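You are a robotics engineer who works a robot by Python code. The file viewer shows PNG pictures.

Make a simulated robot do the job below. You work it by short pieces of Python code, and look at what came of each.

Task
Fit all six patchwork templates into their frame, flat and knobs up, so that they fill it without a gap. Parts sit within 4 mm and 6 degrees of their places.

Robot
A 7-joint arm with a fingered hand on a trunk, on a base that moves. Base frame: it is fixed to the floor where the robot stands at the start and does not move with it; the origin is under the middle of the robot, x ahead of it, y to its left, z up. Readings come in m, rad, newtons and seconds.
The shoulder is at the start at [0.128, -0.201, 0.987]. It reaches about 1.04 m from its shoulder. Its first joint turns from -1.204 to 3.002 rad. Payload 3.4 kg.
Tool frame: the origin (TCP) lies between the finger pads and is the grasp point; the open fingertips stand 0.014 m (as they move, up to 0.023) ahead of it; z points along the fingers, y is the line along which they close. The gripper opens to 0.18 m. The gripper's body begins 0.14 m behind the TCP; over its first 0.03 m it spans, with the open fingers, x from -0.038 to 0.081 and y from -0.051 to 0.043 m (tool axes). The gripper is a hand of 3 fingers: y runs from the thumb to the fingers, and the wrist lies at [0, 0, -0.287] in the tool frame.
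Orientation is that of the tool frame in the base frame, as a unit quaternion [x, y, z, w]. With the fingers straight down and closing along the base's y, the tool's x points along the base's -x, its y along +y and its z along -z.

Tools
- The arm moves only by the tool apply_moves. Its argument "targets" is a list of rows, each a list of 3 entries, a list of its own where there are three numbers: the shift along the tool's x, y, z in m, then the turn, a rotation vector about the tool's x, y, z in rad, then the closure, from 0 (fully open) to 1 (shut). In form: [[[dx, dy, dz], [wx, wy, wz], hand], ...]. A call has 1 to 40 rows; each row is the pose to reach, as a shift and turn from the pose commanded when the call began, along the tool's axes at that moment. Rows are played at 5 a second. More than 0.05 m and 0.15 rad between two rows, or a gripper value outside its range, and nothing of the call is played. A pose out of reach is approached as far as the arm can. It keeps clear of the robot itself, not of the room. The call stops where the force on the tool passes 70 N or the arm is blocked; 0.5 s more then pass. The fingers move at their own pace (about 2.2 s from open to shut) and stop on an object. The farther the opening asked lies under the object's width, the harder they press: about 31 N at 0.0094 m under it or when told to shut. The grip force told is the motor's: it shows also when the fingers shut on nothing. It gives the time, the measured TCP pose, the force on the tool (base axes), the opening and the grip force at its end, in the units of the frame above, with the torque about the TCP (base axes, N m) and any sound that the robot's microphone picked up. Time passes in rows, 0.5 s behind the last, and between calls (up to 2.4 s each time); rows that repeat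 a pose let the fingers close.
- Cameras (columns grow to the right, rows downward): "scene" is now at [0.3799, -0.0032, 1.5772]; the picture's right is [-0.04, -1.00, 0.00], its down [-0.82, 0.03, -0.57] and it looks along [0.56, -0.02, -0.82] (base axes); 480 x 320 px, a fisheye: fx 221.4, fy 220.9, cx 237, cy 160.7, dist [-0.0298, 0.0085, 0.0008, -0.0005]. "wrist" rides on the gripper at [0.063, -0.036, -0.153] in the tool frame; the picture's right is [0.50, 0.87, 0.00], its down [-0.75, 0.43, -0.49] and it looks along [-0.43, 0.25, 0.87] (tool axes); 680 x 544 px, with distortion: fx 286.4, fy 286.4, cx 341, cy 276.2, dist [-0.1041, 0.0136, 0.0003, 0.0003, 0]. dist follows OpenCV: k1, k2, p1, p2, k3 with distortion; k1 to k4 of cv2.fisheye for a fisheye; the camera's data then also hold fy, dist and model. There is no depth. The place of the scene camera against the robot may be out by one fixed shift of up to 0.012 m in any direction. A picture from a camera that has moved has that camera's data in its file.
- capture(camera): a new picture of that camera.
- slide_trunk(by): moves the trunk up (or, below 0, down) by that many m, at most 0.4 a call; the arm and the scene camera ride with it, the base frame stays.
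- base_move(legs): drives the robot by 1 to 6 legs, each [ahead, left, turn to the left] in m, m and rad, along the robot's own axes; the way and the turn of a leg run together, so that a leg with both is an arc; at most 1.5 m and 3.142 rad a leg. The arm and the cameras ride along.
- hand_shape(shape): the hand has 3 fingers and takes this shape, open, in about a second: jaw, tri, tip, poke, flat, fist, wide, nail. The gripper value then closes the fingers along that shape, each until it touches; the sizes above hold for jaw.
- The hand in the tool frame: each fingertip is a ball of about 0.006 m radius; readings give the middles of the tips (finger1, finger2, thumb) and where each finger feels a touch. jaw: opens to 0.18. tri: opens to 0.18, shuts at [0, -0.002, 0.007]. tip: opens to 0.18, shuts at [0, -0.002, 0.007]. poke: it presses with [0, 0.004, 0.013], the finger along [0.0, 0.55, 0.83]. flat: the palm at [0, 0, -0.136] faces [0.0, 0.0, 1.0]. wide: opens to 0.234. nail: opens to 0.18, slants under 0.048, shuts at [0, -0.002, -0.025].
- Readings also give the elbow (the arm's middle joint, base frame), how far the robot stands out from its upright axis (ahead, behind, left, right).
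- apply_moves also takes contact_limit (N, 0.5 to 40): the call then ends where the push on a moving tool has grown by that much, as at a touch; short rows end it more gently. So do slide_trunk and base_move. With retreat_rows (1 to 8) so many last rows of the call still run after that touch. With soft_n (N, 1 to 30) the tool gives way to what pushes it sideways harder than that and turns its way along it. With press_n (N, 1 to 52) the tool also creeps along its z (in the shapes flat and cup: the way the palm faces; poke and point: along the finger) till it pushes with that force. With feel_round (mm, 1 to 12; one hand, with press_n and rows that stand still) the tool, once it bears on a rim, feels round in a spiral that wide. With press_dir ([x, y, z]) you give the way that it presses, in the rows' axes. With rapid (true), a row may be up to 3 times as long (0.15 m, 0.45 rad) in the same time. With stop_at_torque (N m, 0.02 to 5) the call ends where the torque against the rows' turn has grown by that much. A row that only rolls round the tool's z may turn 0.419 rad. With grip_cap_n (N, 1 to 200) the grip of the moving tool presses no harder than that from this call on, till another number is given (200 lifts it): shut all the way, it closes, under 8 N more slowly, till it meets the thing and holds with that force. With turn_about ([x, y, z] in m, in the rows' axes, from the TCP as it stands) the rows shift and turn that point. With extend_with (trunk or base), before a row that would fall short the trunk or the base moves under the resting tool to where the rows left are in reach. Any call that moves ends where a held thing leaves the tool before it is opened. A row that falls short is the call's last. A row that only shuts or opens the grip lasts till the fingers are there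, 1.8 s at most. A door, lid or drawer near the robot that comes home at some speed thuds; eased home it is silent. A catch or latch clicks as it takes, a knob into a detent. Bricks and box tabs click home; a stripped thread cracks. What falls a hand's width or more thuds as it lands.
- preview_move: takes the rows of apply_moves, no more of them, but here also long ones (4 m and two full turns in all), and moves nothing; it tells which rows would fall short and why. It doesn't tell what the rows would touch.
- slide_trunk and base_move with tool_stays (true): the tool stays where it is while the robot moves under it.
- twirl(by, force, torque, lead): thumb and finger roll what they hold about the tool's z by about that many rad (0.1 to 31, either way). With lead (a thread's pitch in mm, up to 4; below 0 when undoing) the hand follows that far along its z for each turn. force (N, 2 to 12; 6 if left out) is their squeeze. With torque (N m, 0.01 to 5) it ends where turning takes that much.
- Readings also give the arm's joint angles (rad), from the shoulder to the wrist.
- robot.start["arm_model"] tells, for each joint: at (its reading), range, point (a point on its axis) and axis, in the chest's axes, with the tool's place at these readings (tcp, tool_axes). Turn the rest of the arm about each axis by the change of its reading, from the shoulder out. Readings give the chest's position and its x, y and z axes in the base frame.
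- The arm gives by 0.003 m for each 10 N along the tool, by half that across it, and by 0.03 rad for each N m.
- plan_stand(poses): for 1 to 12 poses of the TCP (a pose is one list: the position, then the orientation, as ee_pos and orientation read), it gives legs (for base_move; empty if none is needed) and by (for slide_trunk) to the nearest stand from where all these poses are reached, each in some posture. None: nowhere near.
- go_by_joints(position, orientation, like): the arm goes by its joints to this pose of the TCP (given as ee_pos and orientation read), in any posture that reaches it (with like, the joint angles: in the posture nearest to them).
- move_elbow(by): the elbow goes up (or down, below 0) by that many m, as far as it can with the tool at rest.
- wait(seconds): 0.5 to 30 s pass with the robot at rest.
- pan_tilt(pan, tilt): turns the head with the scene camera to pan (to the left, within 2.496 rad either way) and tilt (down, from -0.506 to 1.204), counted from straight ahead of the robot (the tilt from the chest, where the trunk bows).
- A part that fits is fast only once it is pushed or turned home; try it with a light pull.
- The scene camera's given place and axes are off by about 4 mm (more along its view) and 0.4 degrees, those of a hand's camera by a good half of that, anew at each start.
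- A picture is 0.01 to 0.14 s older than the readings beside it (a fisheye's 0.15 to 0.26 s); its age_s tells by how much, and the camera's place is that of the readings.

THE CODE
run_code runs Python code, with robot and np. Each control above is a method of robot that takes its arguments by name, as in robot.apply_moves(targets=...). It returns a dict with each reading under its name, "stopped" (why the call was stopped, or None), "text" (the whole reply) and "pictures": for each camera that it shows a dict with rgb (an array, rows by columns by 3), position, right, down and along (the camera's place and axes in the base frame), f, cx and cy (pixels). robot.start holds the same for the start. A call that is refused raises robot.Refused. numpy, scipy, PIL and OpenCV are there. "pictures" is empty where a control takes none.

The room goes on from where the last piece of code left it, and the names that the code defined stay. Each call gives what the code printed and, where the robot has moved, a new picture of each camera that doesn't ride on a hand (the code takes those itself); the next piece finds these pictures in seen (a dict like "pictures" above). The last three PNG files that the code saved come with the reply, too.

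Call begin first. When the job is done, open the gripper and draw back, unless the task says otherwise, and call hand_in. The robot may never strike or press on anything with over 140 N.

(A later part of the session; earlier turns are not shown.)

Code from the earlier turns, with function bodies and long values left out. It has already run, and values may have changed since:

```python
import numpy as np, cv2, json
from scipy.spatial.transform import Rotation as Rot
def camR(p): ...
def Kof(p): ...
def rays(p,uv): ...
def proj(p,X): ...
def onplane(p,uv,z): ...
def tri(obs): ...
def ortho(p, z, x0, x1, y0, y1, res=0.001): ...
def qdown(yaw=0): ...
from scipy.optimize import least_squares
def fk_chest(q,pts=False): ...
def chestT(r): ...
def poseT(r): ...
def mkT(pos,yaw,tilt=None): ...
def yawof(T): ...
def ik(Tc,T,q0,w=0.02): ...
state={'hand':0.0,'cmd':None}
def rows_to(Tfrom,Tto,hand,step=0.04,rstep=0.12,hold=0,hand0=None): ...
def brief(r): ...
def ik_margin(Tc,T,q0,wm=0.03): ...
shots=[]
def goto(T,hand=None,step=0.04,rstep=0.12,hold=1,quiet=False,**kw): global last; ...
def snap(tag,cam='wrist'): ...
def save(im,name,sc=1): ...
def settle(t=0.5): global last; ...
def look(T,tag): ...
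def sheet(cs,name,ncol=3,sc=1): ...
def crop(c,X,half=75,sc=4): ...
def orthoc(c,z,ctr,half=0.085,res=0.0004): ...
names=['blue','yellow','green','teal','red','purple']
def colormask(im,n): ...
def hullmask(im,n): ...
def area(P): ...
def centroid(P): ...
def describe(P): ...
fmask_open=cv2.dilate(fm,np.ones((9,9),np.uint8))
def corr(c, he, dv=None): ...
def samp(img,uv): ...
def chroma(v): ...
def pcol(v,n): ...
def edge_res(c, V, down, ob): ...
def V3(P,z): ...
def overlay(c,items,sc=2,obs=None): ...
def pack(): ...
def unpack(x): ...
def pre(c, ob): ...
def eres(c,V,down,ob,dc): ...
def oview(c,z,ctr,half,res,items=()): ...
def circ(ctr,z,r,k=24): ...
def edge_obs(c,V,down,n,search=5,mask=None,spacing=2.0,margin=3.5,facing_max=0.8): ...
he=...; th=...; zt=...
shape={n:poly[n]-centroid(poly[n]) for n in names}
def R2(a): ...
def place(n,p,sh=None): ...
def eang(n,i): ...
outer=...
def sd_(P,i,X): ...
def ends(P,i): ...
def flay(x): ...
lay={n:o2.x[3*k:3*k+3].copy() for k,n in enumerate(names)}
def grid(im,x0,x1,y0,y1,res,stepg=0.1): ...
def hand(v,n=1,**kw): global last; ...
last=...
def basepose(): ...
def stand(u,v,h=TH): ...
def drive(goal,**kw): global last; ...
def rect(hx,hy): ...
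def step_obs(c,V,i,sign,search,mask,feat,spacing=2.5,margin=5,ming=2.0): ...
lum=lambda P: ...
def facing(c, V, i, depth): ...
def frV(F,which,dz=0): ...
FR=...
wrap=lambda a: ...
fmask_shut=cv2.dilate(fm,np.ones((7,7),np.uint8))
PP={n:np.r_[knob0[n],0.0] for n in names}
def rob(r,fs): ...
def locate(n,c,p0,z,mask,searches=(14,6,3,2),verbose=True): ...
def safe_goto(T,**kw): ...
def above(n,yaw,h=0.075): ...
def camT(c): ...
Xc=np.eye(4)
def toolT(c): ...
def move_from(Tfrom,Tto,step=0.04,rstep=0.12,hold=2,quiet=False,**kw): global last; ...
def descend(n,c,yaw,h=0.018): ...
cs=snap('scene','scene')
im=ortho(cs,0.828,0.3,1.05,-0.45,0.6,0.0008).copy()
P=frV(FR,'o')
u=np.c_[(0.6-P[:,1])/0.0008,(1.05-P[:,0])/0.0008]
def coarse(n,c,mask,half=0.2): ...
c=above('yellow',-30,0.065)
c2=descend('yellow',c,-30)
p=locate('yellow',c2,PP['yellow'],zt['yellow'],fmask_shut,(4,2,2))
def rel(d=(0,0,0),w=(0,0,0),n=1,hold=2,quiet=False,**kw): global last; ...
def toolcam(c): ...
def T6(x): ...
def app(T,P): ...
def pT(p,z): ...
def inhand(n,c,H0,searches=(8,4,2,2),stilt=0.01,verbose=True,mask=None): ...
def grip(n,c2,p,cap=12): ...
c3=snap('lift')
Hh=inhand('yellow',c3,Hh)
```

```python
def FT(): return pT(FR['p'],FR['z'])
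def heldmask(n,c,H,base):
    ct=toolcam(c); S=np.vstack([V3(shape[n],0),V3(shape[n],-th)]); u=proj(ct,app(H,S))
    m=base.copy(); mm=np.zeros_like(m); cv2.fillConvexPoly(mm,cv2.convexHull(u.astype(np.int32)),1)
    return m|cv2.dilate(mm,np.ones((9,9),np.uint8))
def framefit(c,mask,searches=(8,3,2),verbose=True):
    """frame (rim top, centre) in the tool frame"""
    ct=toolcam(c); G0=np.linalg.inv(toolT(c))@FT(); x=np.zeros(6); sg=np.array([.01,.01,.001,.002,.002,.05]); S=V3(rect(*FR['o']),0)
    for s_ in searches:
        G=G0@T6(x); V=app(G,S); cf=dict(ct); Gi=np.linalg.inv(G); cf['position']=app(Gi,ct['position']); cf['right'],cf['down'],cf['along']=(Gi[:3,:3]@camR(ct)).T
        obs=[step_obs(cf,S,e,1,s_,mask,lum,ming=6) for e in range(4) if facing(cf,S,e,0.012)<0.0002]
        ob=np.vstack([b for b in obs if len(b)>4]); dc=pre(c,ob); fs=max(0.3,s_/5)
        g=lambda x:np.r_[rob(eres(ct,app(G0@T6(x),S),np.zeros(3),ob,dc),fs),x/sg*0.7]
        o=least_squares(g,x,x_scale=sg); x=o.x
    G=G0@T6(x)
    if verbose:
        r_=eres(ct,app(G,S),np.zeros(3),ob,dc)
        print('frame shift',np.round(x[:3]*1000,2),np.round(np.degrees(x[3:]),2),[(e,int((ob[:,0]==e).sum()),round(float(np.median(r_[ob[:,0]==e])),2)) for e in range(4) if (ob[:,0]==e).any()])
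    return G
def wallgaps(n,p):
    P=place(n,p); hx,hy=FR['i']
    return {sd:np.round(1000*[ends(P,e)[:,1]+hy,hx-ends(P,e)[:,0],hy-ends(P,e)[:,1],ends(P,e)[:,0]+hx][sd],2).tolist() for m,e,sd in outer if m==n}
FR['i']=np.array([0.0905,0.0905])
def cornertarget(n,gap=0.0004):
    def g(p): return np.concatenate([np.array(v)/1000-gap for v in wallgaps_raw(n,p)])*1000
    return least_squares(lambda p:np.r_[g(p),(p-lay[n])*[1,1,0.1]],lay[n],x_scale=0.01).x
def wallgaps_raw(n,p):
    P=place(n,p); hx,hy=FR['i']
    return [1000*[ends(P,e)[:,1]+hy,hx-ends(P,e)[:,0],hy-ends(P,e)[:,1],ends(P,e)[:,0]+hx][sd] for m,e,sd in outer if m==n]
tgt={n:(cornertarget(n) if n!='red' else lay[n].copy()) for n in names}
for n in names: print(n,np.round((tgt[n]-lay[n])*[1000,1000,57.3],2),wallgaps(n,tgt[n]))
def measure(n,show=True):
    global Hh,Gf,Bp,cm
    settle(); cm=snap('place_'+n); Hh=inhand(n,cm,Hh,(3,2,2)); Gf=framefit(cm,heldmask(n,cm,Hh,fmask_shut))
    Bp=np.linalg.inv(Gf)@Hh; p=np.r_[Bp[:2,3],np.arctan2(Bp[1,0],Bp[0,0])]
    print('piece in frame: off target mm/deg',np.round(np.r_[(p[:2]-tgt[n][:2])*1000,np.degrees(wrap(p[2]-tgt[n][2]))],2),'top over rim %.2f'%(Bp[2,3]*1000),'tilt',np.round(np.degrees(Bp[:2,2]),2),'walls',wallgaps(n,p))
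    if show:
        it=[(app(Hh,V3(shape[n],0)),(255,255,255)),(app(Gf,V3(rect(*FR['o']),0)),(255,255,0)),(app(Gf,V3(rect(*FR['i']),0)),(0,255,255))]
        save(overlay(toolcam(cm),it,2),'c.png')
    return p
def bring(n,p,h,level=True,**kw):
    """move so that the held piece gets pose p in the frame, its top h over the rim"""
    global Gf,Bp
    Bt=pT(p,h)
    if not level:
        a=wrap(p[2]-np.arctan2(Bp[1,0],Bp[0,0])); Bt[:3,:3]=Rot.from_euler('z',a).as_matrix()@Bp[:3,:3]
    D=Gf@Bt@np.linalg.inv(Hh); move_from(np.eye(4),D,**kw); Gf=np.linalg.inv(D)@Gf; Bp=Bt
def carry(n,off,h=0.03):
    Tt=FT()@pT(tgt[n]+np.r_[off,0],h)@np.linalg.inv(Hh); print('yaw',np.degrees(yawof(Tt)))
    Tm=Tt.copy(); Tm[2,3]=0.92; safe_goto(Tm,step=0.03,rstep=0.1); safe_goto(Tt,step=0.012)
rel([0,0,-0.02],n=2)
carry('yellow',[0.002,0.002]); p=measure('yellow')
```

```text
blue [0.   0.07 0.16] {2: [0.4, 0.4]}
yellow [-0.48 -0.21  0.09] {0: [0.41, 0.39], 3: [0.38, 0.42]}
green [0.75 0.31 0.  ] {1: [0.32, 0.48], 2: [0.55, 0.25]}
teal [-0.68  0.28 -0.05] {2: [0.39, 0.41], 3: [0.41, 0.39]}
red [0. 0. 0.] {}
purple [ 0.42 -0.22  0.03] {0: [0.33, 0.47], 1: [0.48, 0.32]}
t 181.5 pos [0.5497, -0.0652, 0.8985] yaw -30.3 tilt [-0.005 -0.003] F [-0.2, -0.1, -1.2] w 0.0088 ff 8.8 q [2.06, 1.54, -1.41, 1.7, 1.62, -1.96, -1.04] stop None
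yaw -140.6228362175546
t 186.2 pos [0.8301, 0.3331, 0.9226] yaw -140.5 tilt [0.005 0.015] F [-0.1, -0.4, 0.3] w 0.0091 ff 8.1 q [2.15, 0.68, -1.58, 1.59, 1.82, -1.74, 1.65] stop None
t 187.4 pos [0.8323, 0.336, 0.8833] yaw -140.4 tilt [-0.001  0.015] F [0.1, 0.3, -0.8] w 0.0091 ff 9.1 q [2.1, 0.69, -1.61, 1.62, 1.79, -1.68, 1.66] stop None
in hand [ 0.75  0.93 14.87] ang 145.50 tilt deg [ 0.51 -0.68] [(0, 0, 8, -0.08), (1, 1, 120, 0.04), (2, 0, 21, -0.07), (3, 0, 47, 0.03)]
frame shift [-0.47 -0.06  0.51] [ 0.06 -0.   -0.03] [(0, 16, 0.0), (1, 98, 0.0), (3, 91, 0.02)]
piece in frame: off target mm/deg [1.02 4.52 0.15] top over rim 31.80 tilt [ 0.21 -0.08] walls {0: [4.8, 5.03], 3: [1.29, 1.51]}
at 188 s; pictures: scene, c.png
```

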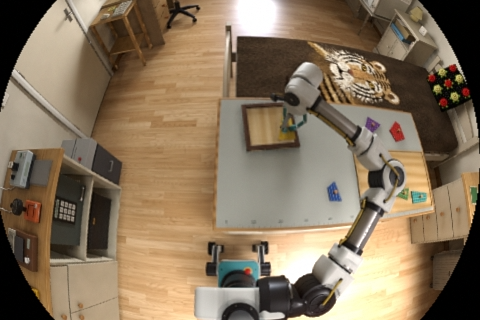

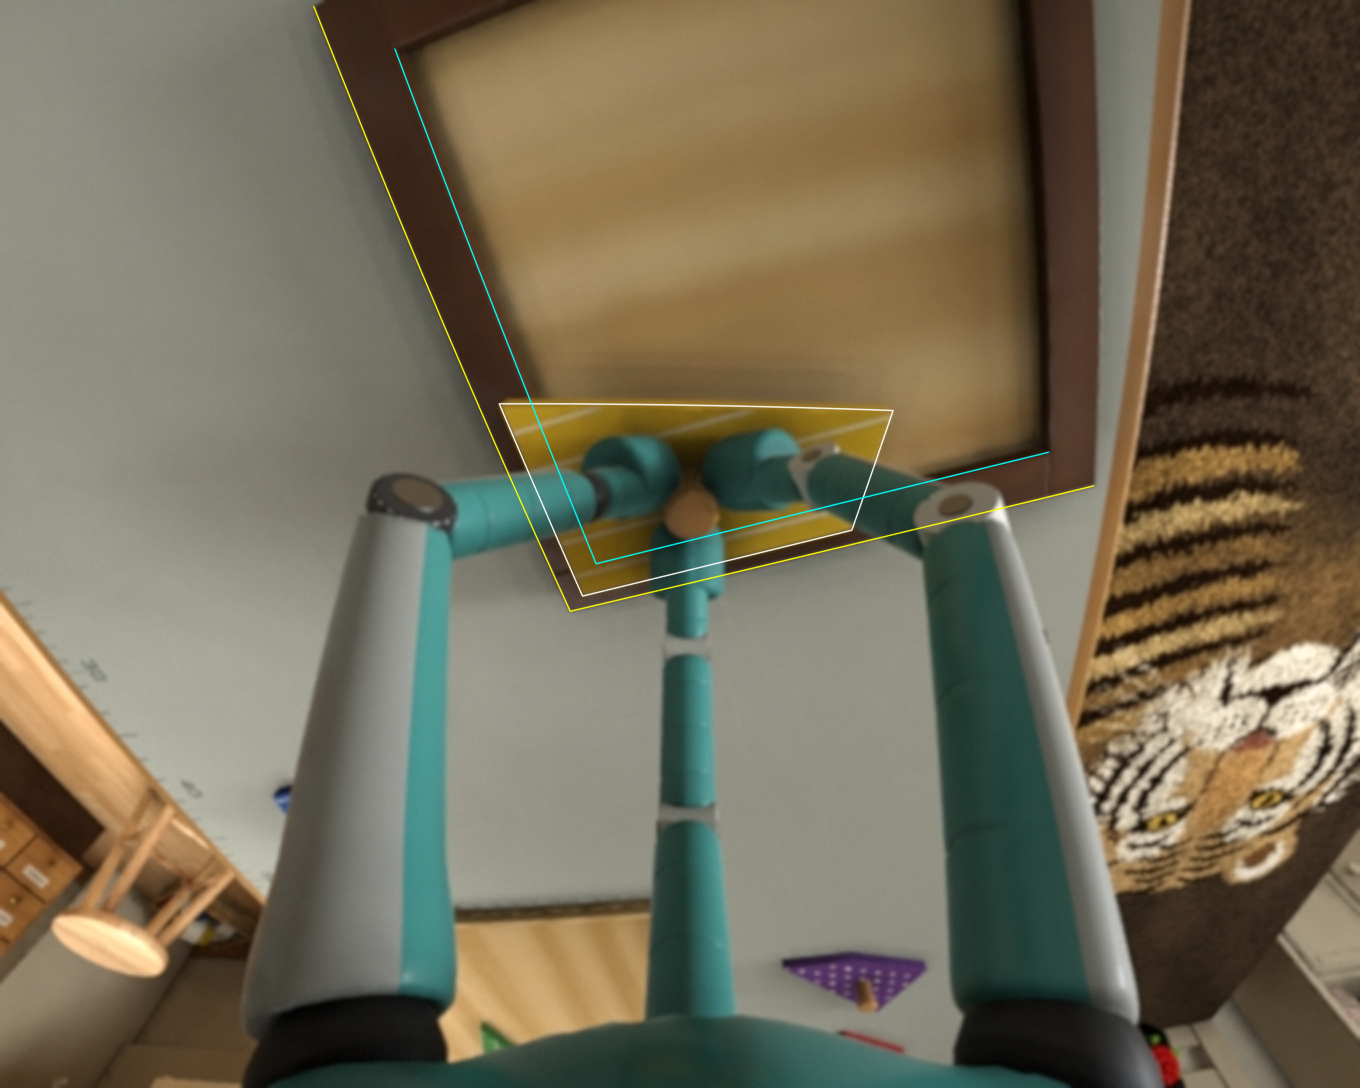

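```python
n='yellow'
bring(n,tgt[n]+[0.002,0.002,0],0.010,step=0.008); p=measure(n,False)
if np.abs(p[:2]-tgt[n][:2]-0.002).max()>0.0006:
    bring(n,tgt[n]+[0.002,0.002,0],0.009,step=0.008); p=measure(n,False)
bring(n,tgt[n]+[0.002,0.002,0],-0.006,step=0.001,contact_limit=2.5); p=measure(n); print(last['mean force'])
```

```text
t 189.0 pos [0.8322, 0.3322, 0.8624] yaw -140.4 tilt [-0.001  0.015] F [0.3, -1.3, 1.2] w 0.0086 ff 8.3 q [2.07, 0.71, -1.62, 1.64, 1.76, -1.66, 1.66] stop None
in hand [ 0.73  0.88 14.77] ang 146.10 tilt deg [ 0.73 -0.91] [(0, 0, 8, -0.17), (1, 1, 118, 0.02), (2, 0, 19, -0.04), (3, 0, 50, 0.04)]
frame shift [ 0.27 -0.17 -1.08] [ 0.07 -0.03 -0.07] [(0, 77, -0.01), (1, 92, 0.01), (3, 107, 0.0)]
piece in frame: off target mm/deg [ 1.25  0.85 -0.44] top over rim 9.50 tilt [-0.01  0.23] walls {0: [1.62, 0.87], 3: [1.96, 1.45]}
t 190.2 pos [0.8332, 0.3333, 0.8612] yaw -140.4 tilt [-0.002  0.016] F [0.7, -0.3, 0.3] w 0.0086 ff 8.1 q [2.07, 0.7, -1.62, 1.64, 1.76, -1.66, 1.66] stop None
in hand [ 0.9   0.98 14.89] ang 144.43 tilt deg [ 0.61 -1.31] [(0, 0, 10, -0.11), (1, 1, 125, 0.06), (2, 0, 18, -0.07), (3, 0, 47, 0.06)]
frame shift [ 0.35  0.04 -0.49] [ 0.05  0.05 -0.  ] [(0, 78, -0.01), (1, 93, 0.0), (3, 108, -0.01)]
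piece in frame: off target mm/deg [2.9  2.06 1.23] top over rim 9.28 tilt [-0.3   0.42] walls {0: [1.46, 3.49], 3: [2.38, 3.94]}
t 194.1 pos [0.8325, 0.3349, 0.8522] yaw -141.2 tilt [-0.002  0.025] F [0.2, 0.1, 1.6] w 0.0085 ff 11.6 q [2.05, 0.71, -1.61, 1.64, 1.75, -1.64, 1.67] stop stopped in row 14: the force on the tool changed by as much as was asked; the commanded pose now lies on the row's line, as far along as the tool got
in hand [ 0.61  1.33 14.48] ang 144.20 tilt deg [ 0.9  -1.71] [(0, 0, 10, -0.17), (1, 1, 115, 0.05), (2, 0, 18, -0.05), (3, 0, 43, 0.05)]
frame shift [ 0.41  0.55 -0.86] [0.03 0.06 0.09] [(0, 86, -0.01), (1, 90, -0.01), (3, 109, -0.0)]
piece in frame: off target mm/deg [2.07 2.85 0.64] top over rim 0.39 tilt [-0.25  0.48] walls {0: [2.73, 3.78], 3: [1.98, 2.82]}
[-0.01, 0.03, 1.28]
at 195 s; pictures: scene, c.png
```

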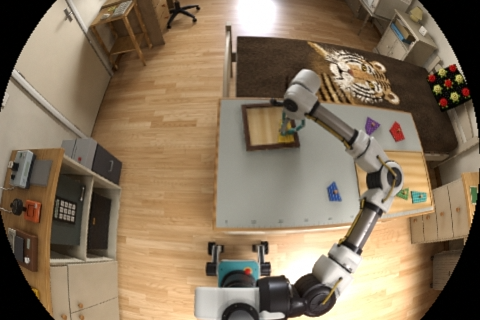

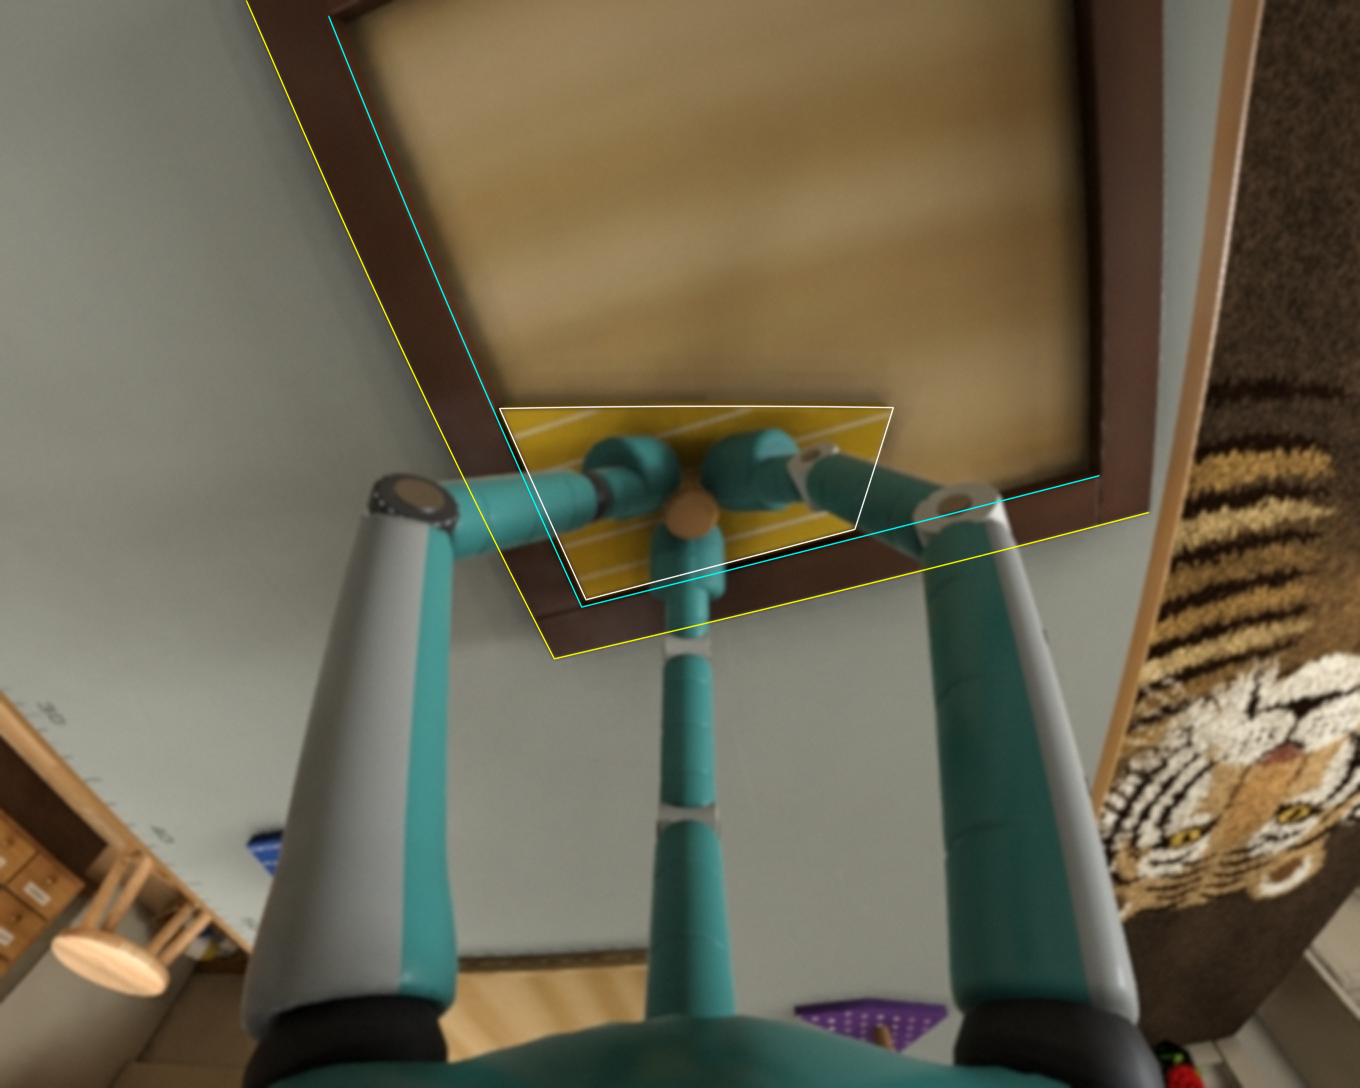

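```python
def flatH(H,z=None):
    a=np.arctan2(H[1,0],H[0,0]); F=np.eye(4); F[:3,:3]=Rot.from_euler('z',a).as_matrix()@np.diag([1,-1,-1]); F[:3,3]=H[:3,3]
    return F
def incam(c,G):
    ct=toolcam(c); Gi=np.linalg.inv(G); cf=dict(ct); cf['position']=app(Gi,ct['position']); cf['right'],cf['down'],cf['along']=(Gi[:3,:3]@camR(ct)).T; return cf
def onframe(n,c,G,p0,h,mask,sh=0.0005,searches=(4,2,2),verbose=True):
    cf=incam(c,G); x=np.r_[p0,h]; dn=np.array([0,0,-th])
    for s_ in searches:
        ob=edge_obs(cf,V3(place(n,x[:3]),x[3]),dn,n,s_,mask,spacing=1.5); dc=pre(c,ob); fs=max(0.3,s_/5)
        g=lambda x:np.r_[rob(eres(cf,V3(place(n,x[:3]),x[3]),dn,ob,dc)*np.where(ob[:,1]>0,0.3,1),fs),(x[3]-h)/sh*2]
        o=least_squares(g,x,x_scale=[.001,.001,.02,.001]); x=o.x
    if verbose:
        r_=eres(cf,V3(place(n,x[:3]),x[3]),dn,ob,dc); p=x[:3]
        print(n,'off',np.round(np.r_[(p[:2]-tgt[n][:2])*1000,np.degrees(wrap(p[2]-tgt[n][2]))],2),'h %.2f'%(x[3]*1000),'walls',wallgaps(n,p),[(e,int(ob[ob[:,0]==e,1][0]),int((ob[:,0]==e).sum()),round(float(np.median(r_[ob[:,0]==e])),2)) for e in range(5) if (ob[:,0]==e).any()])
    return x
for c_ in shots[-4:]:
    H_=inhand(n,c_,flatH(Hh),(4,2,2),stilt=0.002)
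x=onframe(n,cm,Gf,p,0.0,fmask_shut)
for k in range(3):
    settle(1.0); c_=snap('t'); inhand(n,c_,flatH(Hh),(4,2,2),stilt=0.002); print(last['gripper_width'],last['finger_force'],last['mean force'])
save(cv2.resize(cm['rgb'][180:330,230:480],None,fx=6,fy=6,interpolation=cv2.INTER_CUBIC),'c.png')
```

```text
in hand [ 0.89  1.04 14.51] ang 145.58 tilt deg [ 0.04 -0.01] [(0, 0, 8, -0.47), (1, 1, 120, 0.14), (2, 0, 22, -0.03), (3, 0, 47, 0.06)]
in hand [ 1.01  1.   14.05] ang 146.22 tilt deg [ 0.03 -0.01] [(0, 0, 8, -0.88), (1, 1, 119, 0.02), (2, 0, 19, -0.02), (3, 0, 49, 0.05)]
in hand [ 1.26  1.2  14.1 ] ang 144.67 tilt deg [ 0.01 -0.02] [(0, 0, 9, -0.96), (1, 1, 125, 0.07), (2, 0, 18, -0.02), (3, 0, 47, 0.06)]
in hand [ 1.15  1.58 13.26] ang 144.48 tilt deg [ 0.02 -0.02] [(0, 0, 10, -1.37), (1, 1, 116, 0.05), (2, 0, 17, -0.03), (3, 0, 43, 0.06)]
yellow off [2.08 2.6  0.51] h 0.09 walls {0: [2.59, 3.41], 3: [2.09, 2.76]} [(0, 0, 9, -0.14), (1, 1, 117, 0.32), (2, 0, 17, 0.01), (3, 0, 44, 0.11)]
in hand [ 1.1   1.52 13.4 ] ang 144.50 tilt deg [ 0.03 -0.02] [(0, 0, 10, -1.35), (1, 1, 115, 0.06), (2, 0, 17, -0.01), (3, 0, 45, 0.05)]
0.008 11.9 [-0.43, -0.27, 1.36]
in hand [ 1.14  1.57 13.38] ang 144.50 tilt deg [ 0.02 -0.02] [(0, 0, 10, -1.35), (1, 1, 114, 0.07), (2, 0, 17, -0.01), (3, 0, 44, 0.06)]
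0.0081 12.5 [-0.01, 0.11, 1.54]
in hand [ 1.16  1.57 13.28] ang 144.48 tilt deg [ 0.02 -0.02] [(0, 0, 10, -1.18), (1, 1, 118, 0.07), (2, 0, 16, -0.02), (3, 0, 47, 0.05)]
0.0086 11.4 [-0.21, -0.13, 1.09]
at 198 s; pictures: scene, c.png
```

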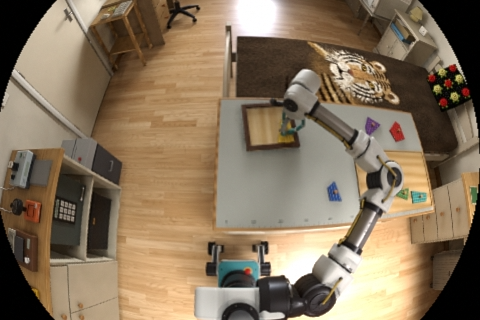

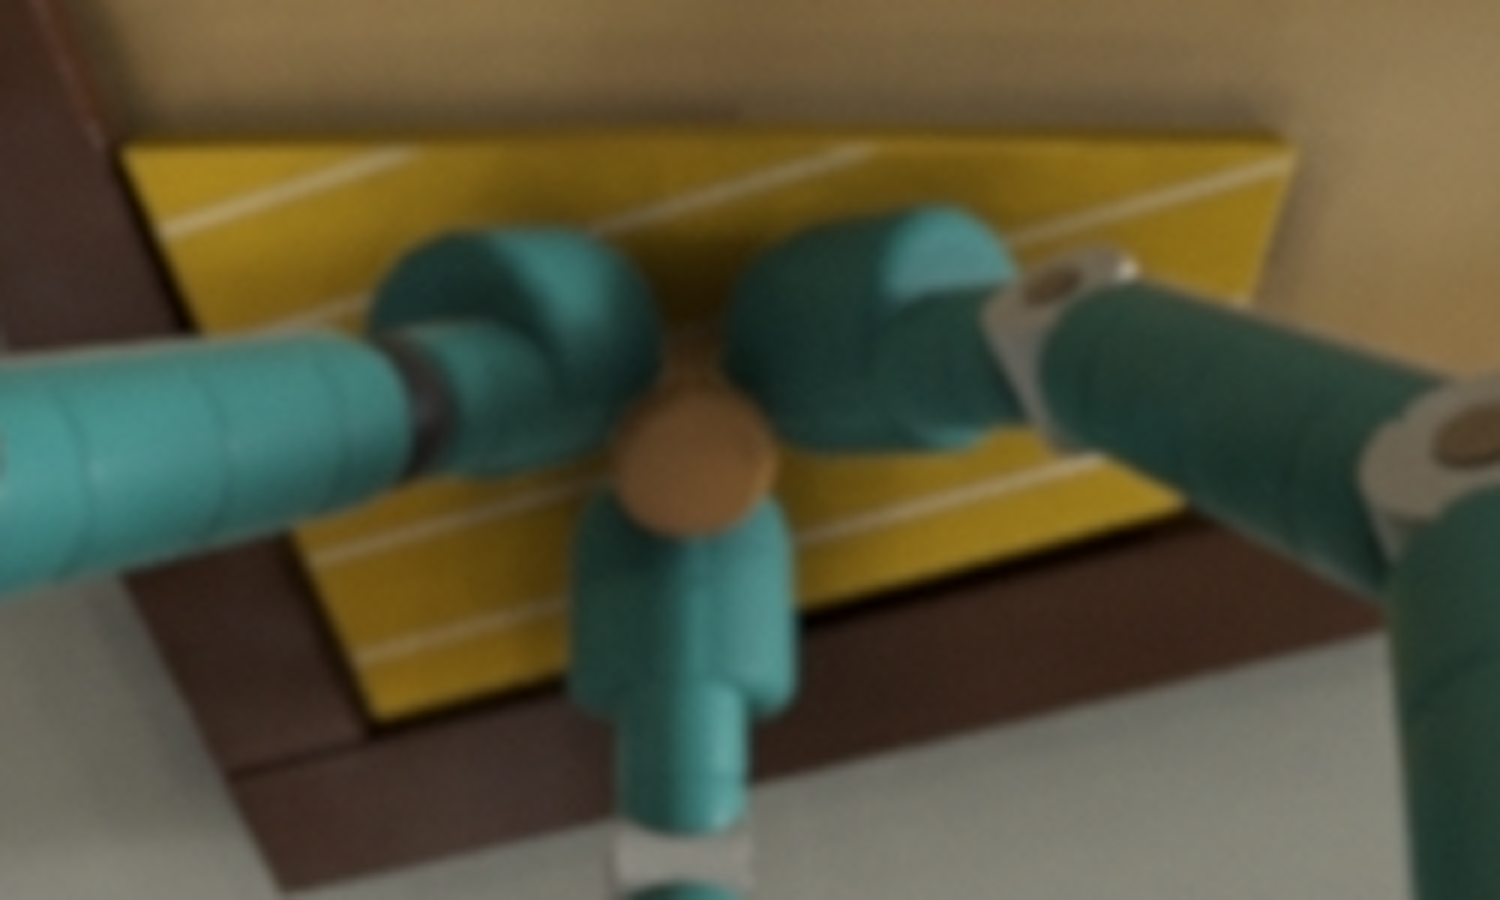

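```python
H_TOP=0.0
def floormeasure(n,p0,mask=None,show=False,h=None):
    global Gf,cm
    settle(); cm=snap('floor_'+n); base=fmask_shut if mask is None else mask
    Gf=framefit(cm,heldmask(n,cm,Hh,base) if mask is None else base)
    x=onframe(n,cm,Gf,p0,H_TOP if h is None else h,base); print('   force',last['mean force'])
    if show: showfit(n,x)
    return x[:3]
def showfit(n,x,name='c.png'):
    cf=incam(cm,Gf); it=[(V3(place(n,x[:3]),x[3]),(255,255,255)),(V3(rect(*FR['o']),0),(255,255,0)),(V3(rect(*FR['i']),0),(0,255,255))]
    save(overlay(cf,it,2),name)
def slide(p,q,dz=0.0,**kw):
    """carry the held piece from pose p to pose q in the frame's plane"""
    D=Gf@pT(q,dz)@np.linalg.inv(pT(p,0))@np.linalg.inv(Gf)
    return move_from(np.eye(4),D,step=0.0007,rstep=0.006,**kw)
p=x[:3]
for k in range(4):
    slide(p,tgt[n],contact_limit=4); p=floormeasure(n,tgt[n],show=True)
    if np.abs(p[:2]-tgt[n][:2]).max()<0.0003 and abs(p[2]-tgt[n][2])<0.005: break
```

```text
t 199.7 pos [0.83, 0.3323, 0.8512] yaw -141.8 tilt [-0.003  0.028] F [0.3, 0.4, 1.1] w 0.008 ff 11.9 q [2.05, 0.72, -1.61, 1.65, 1.76, -1.64, 1.68] stop None
frame shift [-0.09 -0.03 -0.59] [0.02 0.02 0.11] [(0, 84, -0.0), (1, 88, 0.01), (3, 109, -0.0)]
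yellow off [ 0.24  0.5  -0.72] h -0.03 walls {0: [1.51, 0.28], 3: [1.16, 0.3]} [(0, 0, 9, -0.08), (1, 1, 114, -0.07), (2, 0, 19, -0.02), (3, 0, 46, -0.0)]
   force [0.21, 0.01, 1.69]
t 201.9 pos [0.8299, 0.3319, 0.8533] yaw -141.2 tilt [-0.005  0.026] F [1.6, 2.1, 1.9] w 0.0077 ff 12.3 q [2.05, 0.72, -1.61, 1.66, 1.76, -1.64, 1.67] stop None
frame shift [ 0.83  0.37 -0.59] [0.06 0.   0.09] [(0, 84, -0.0), (1, 88, -0.01), (3, 107, 0.01)]
yellow off [-0.2  -0.37 -0.1 ] h -0.01 walls {0: [0.12, -0.07], 3: [0.26, 0.16]} [(0, 0, 9, -0.07), (1, 1, 116, -0.06), (2, 0, 19, -0.02), (3, 0, 47, 0.0)]
   force [1.81, 1.1, 1.12]
t 203.7 pos [0.83, 0.332, 0.8533] yaw -141.2 tilt [-0.005  0.026] F [0.6, 1.5, 1.8] w 0.0084 ff 12.0 q [2.05, 0.72, -1.61, 1.65, 1.76, -1.64, 1.67] stop None
frame shift [ 0.81  0.39 -0.67] [0.05 0.   0.1 ] [(0, 84, 0.01), (1, 88, 0.0), (3, 107, -0.01)]
yellow off [-0.2  -0.35 -0.12] h -0.02 walls {0: [0.16, -0.07], 3: [0.28, 0.15]} [(0, 0, 9, -0.06), (1, 1, 116, -0.03), (2, 0, 17, -0.03), (3, 0, 48, 0.01)]
   force [0.91, 0.21, 1.34]
t 206.5 pos [0.83, 0.332, 0.8532] yaw -141.2 tilt [-0.005  0.026] F [0.2, 0.7, 0.4] w 0.0083 ff 12.1 q [2.05, 0.72, -1.61, 1.65, 1.76, -1.64, 1.67] stop None
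frame shift [ 0.85  0.37 -0.65] [ 0.07 -0.01  0.11] [(0, 84, 0.0), (1, 88, 0.0), (3, 107, -0.02)]
yellow off [-0.22 -0.34 -0.12] h -0.02 walls {0: [0.17, -0.05], 3: [0.25, 0.14]} [(0, 0, 9, -0.07), (1, 1, 115, -0.02), (2, 0, 18, -0.06), (3, 0, 48, 0.02)]
   force [0.53, 0.41, 1.05]
at 207 s; pictures: scene, c.png
```

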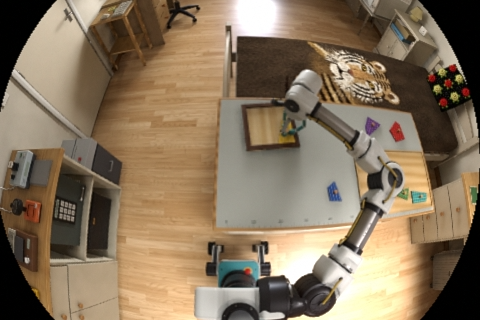

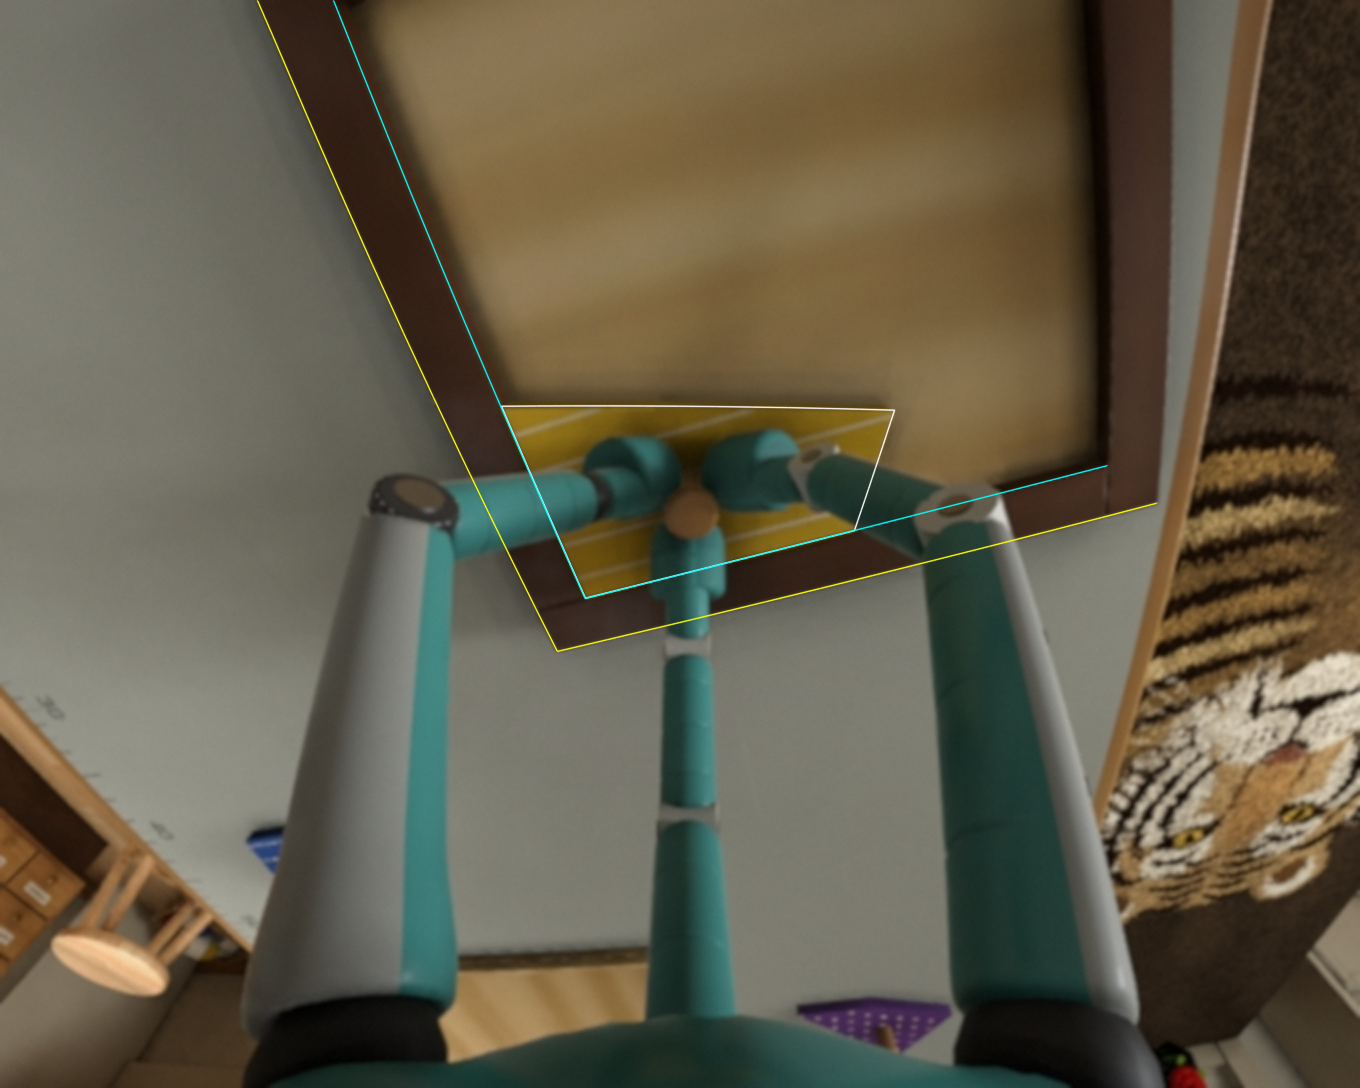

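```python
placed={}
def release():
    global last
    rows=[[[0,0,0],[0,0,0],v] for v in (0.94,0.91,0.88,0.84,0.80)]
    last=robot.apply_moves(targets=rows); state['hand']=0.80; brief(last)
    rel([0,0,-0.03],n=5,contact_limit=4)
def check(ns=None,pose=(0.86,0.39,0.92),yaw=None,show=True):
    global cm,Gf
    if yaw is None: yaw=np.degrees(yawof(poseT(last)))
    T=poseT(last)
    if T[2,3]<0.905: goto(mkT([T[0,3],T[1,3],0.91],yawof(T)),quiet=True)
    safe_goto(mkT(pose,np.radians(yaw)),hand=0.0,hold=6,quiet=True); settle(); cm=snap('check'); Gf=framefit(cm,fmask_open)
    it=[(V3(rect(*FR['o']),0),(255,255,0))]
    for m in (ns or placed):
        x=onframe(m,cm,Gf,placed[m],H_TOP,fmask_open,sh=0.001); placed[m]=x[:3]; it.append((V3(place(m,x[:3]),x[3]),(255,255,255)))
    if show:
        cf=incam(cm,Gf); save(np.hstack([oview(cf,0,(0,0),0.12,0.0003,[]),oview(cf,0,(0,0),0.12,0.0003,[(V[:,:2],c_) for V,c_ in it])]),'c.png')
placed[n]=p; release(); check(pose=(0.86,0.37,0.92))
```

```text
t 209.5 pos [0.8296, 0.3316, 0.8536] yaw -141.1 tilt [-0.003  0.027] F [-0.2, 1.5, 4.4] w 0.0386 ff 0.1 q [2.05, 0.72, -1.61, 1.65, 1.75, -1.64, 1.67] stop None
t 211.2 pos [0.8301, 0.3306, 0.8811] yaw -140.7 tilt [-0.003  0.026] F [0.1, -0.4, -0.5] w 0.0361 ff 0.0 q [2.08, 0.71, -1.58, 1.63, 1.78, -1.69, 1.66] stop None
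frame shift [-0.19  0.07  0.14] [-0.07  0.08  0.11] [(0, 136, -0.04), (1, 97, 0.04), (2, 48, -0.06), (3, 112, 0.02)]
yellow off [ 0.07 -0.41 -0.12] h -0.01 walls {0: [0.11, -0.12], 3: [0.54, 0.42]} [(0, 0, 15, -0.02), (1, 1, 77, 0.03), (2, 0, 27, -0.01), (3, 0, 59, 0.01)]
at 214 s; pictures: scene, c.png
```

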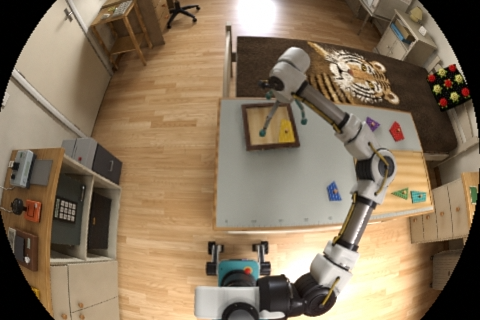

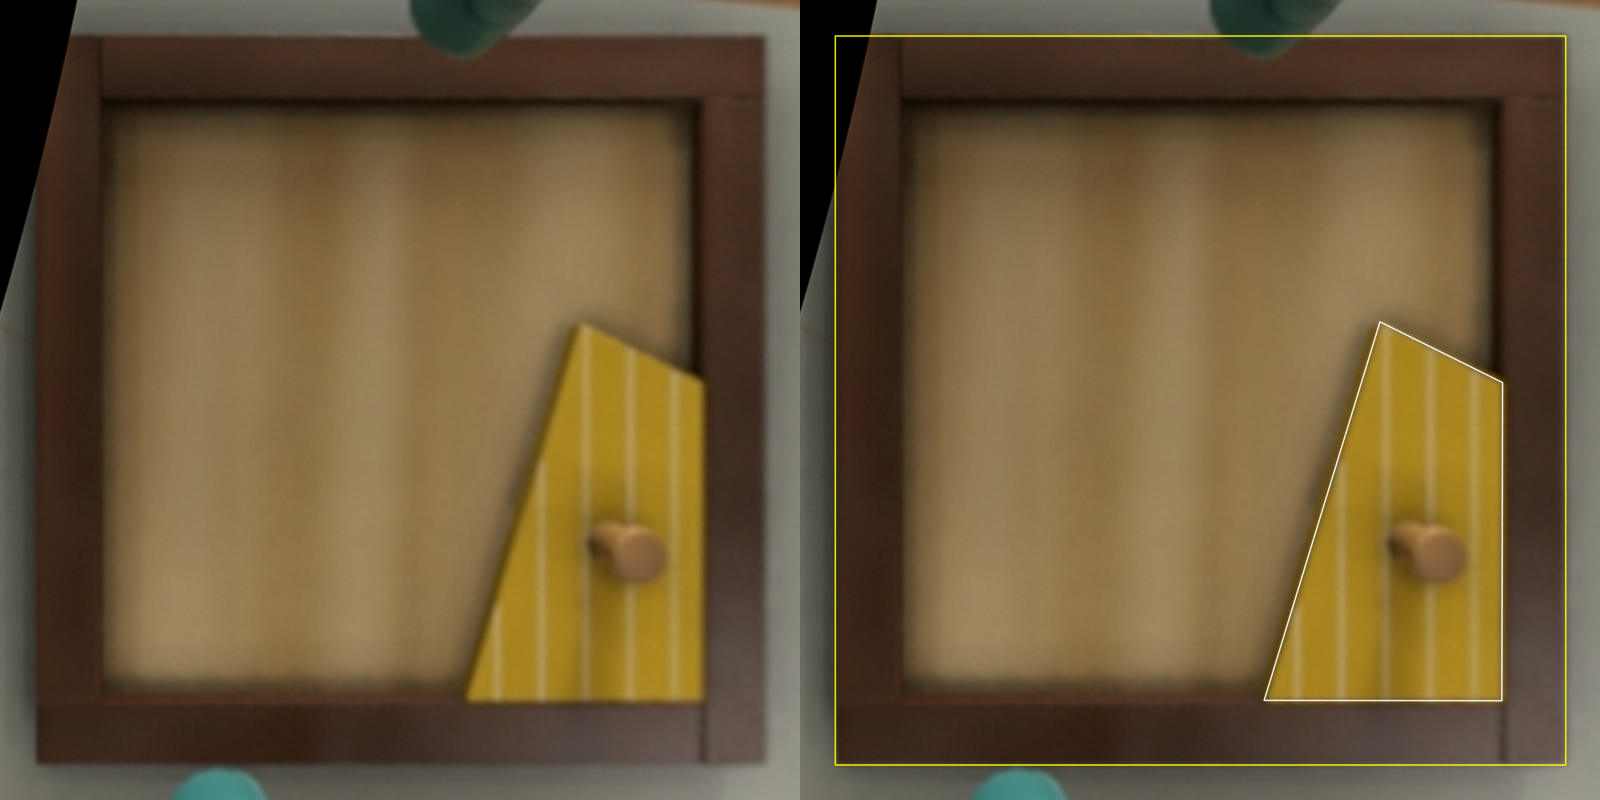

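```python
def travelpose(yaw,fw=0.62,lf=-0.2,z=0.94):
    b=basepose(); xy=b[:2]+R2(b[2])@np.array([fw,lf]); return mkT([*xy,z],np.radians(yaw))
safe_goto(travelpose(-18))
drive(stand(0.07,0.22,basepose()[2]))
n='purple'
def approach(n,yaw):
    global c2,pk
    c=above(n,yaw,0.07)
    pc=coarse(n,c,fmask_open,0.12)
    if np.linalg.norm(pc[:2]-PP[n][:2])>0.006: raise RuntimeError('moved?')
    c2=descend(n,c,yaw,0.021)
    save(overlay(corr(c2,he),[(V3(place(n,PP[n]),zt[n]),(255,255,255))],3)[300:1200,500:1550],'c.png')
    pk=locate(n,c2,PP[n],zt[n],fmask_shut,(4,2,2))
    print('knob in tool',np.round((np.linalg.inv(toolT(c2))@np.r_[pk[:2],zt[n],1])[:3],4))
approach(n,-18)
```

```text
t 218.7 pos [0.7613, 0.3425, 0.9411] yaw -17.9 tilt [-0.001 -0.006] F [-0.3, 0.5, -0.7] w 0.18 ff 0.1 q [2.13, 0.79, -1.45, 1.84, 1.86, -1.83, -0.32] stop None
t 222.0 pos [0.6808, -0.0969, 0.9392] yaw -18.3 tilt [0.003 0.004] F [0.0, 0.2, 0.0] w 0.18 ff 0.1 q [2.13, 0.8, -1.45, 1.84, 1.86, -1.83, -0.32] stop None
base [ 0.0998  0.2058 -0.169 ] u,v [0.066 0.219]
t 225.1 pos [0.8165, -0.1205, 0.898] yaw -18.1 tilt [-0.003 -0.006] F [0.1, 0.7, 0.4] w 0.18 ff 0.0 q [2.04, 0.54, -1.5, 1.3, 1.68, -1.78, -0.65] stop None
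purple at [ 0.8138 -0.124 ] ang -0.01 dz 0.0001 n 171 med 0.05 edges [29 66 40 36]
coarse [ 0.8132 -0.124 ] -1.0 0.976 area 1.01
t 229.4 pos [0.8145, -0.1203, 0.8729] yaw -18.1 tilt [-0.003 -0.006] F [-0.3, -0.4, -0.5] w 0.0385 ff 0.2 q [2.01, 0.56, -1.53, 1.34, 1.67, -1.74, -0.64] stop None
t 231.2 pos [0.8128, -0.1205, 0.8496] yaw -18.1 tilt [-0.003 -0.006] F [0.5, 0.4, 0.7] w 0.0385 ff 0.2 q [1.97, 0.58, -1.53, 1.36, 1.65, -1.71, -0.63] stop None
[[0.0218, 0.0131, 0.0067], [-0.0225, 0.0133, 0.007], [0.0005, -0.0266, 0.0075]] [-0.2, -0.5, 0.6] []
purple at [ 0.8149 -0.1235] ang 0.07 dz -0.0001 n 79 med 0.06 edges [11 42 19  7]
knob in tool [-0.0029 -0.0016  0.0213]
at 232 s; pictures: scene, c.png
```

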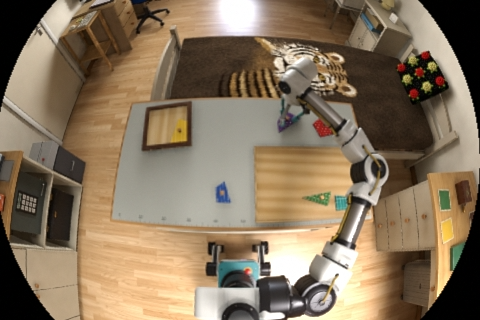

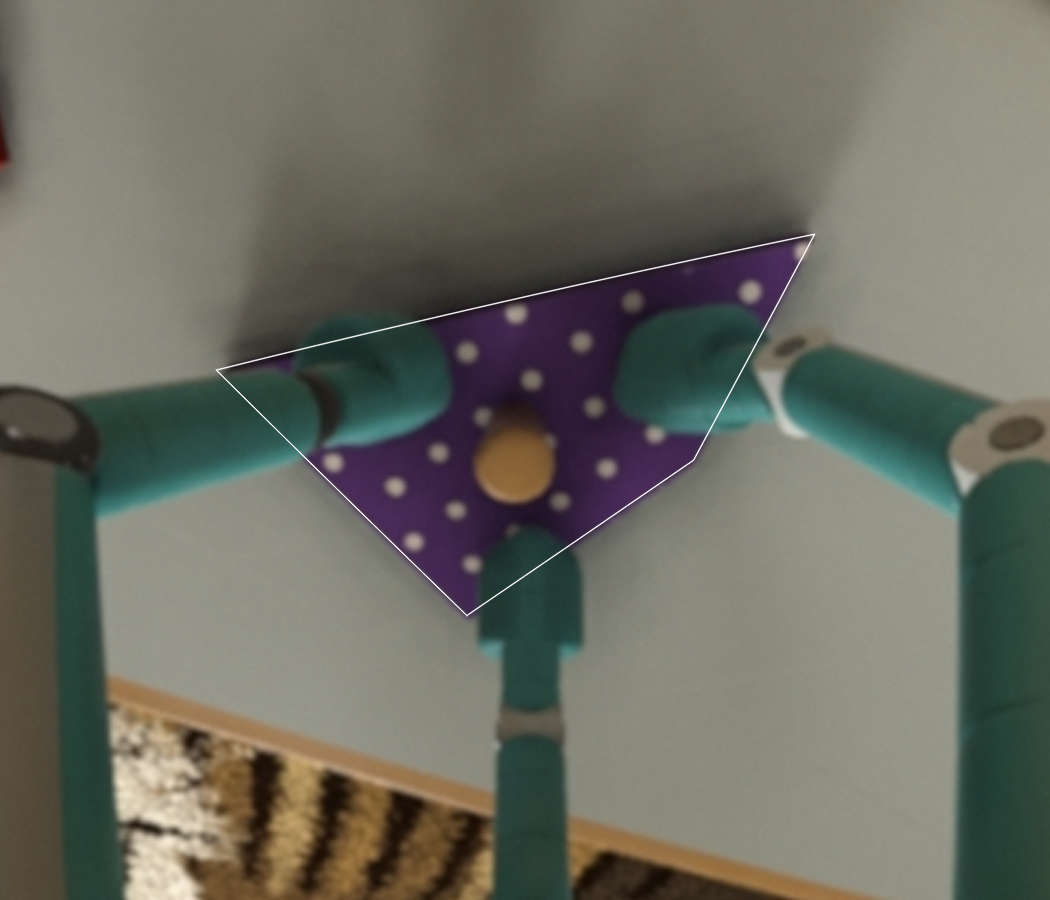

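```python
def grip(n,c2,p,cap=16,zg=0.0195):
    H0=np.linalg.inv(toolT(c2))@pT(p,zt[n]); k=H0[:3,3].copy(); aim=np.array([0.0005,0.001,zg])
    rel(k-aim,quiet=True); H0[:3,3]=aim
    hand(0.88,1,grip_cap_n=cap); hand(1.0,4,grip_cap_n=cap); brief(last); print(last.get('touch'))
    c=snap('grip_'+n); H=inhand(n,c,H0); return H
def liftcheck(n):
    global Hh
    rel([0,0,-0.03],n=5); rel([0,0,-0.04],n=3); settle(); c3=snap('lift'); Hh=inhand(n,c3,flatH(Hh),(4,2,2),stilt=0.02)
    save(overlay(toolcam(c3),[(app(Hh,V3(shape[n],0)),(255,255,255))],3)[300:1200,500:1550],'c.png')
Hh=grip(n,c2,pk); liftcheck(n)
```

```text
t 235.1 pos [0.8157, -0.1246, 0.8462] yaw -18.1 tilt [-0.001 -0.004] F [0.5, -0.3, -0.2] w 0.0104 ff 16.4 q [1.97, 0.57, -1.53, 1.35, 1.64, -1.71, -0.64] stop None
[[0.0059, 0.0043, 0.0077], [-0.0046, 0.0034, 0.0072], [-0.0004, -0.0065, 0.0065]]
in hand [ 0.52  0.9  18.98] ang 162.21 tilt deg [-0.3   0.08] [(0, 0, 21, 0.07), (1, 1, 61, -0.02), (2, 0, 25, 0.02), (3, 0, 15, -0.09)]
t 236.6 pos [0.816, -0.1234, 0.8756] yaw -18.1 tilt [-0.001 -0.004] F [-0.7, 0.1, -0.1] w 0.0104 ff 16.0 q [2.0, 0.56, -1.51, 1.32, 1.66, -1.75, -0.65] stop None
t 238.0 pos [0.8154, -0.1242, 0.9167] yaw -18.1 tilt [-0.001 -0.004] F [-0.1, -0.3, -1.5] w 0.0096 ff 15.5 q [2.07, 0.54, -1.5, 1.27, 1.7, -1.8, -0.67] stop None
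in hand [-0.34  1.04 19.93] ang 162.12 tilt deg [-0.88  1.36] [(0, 0, 20, 0.05), (1, 1, 69, -0.14), (2, 0, 22, 0.02), (3, 0, 14, -0.16)]
at 238 s; pictures: scene, c.png
```

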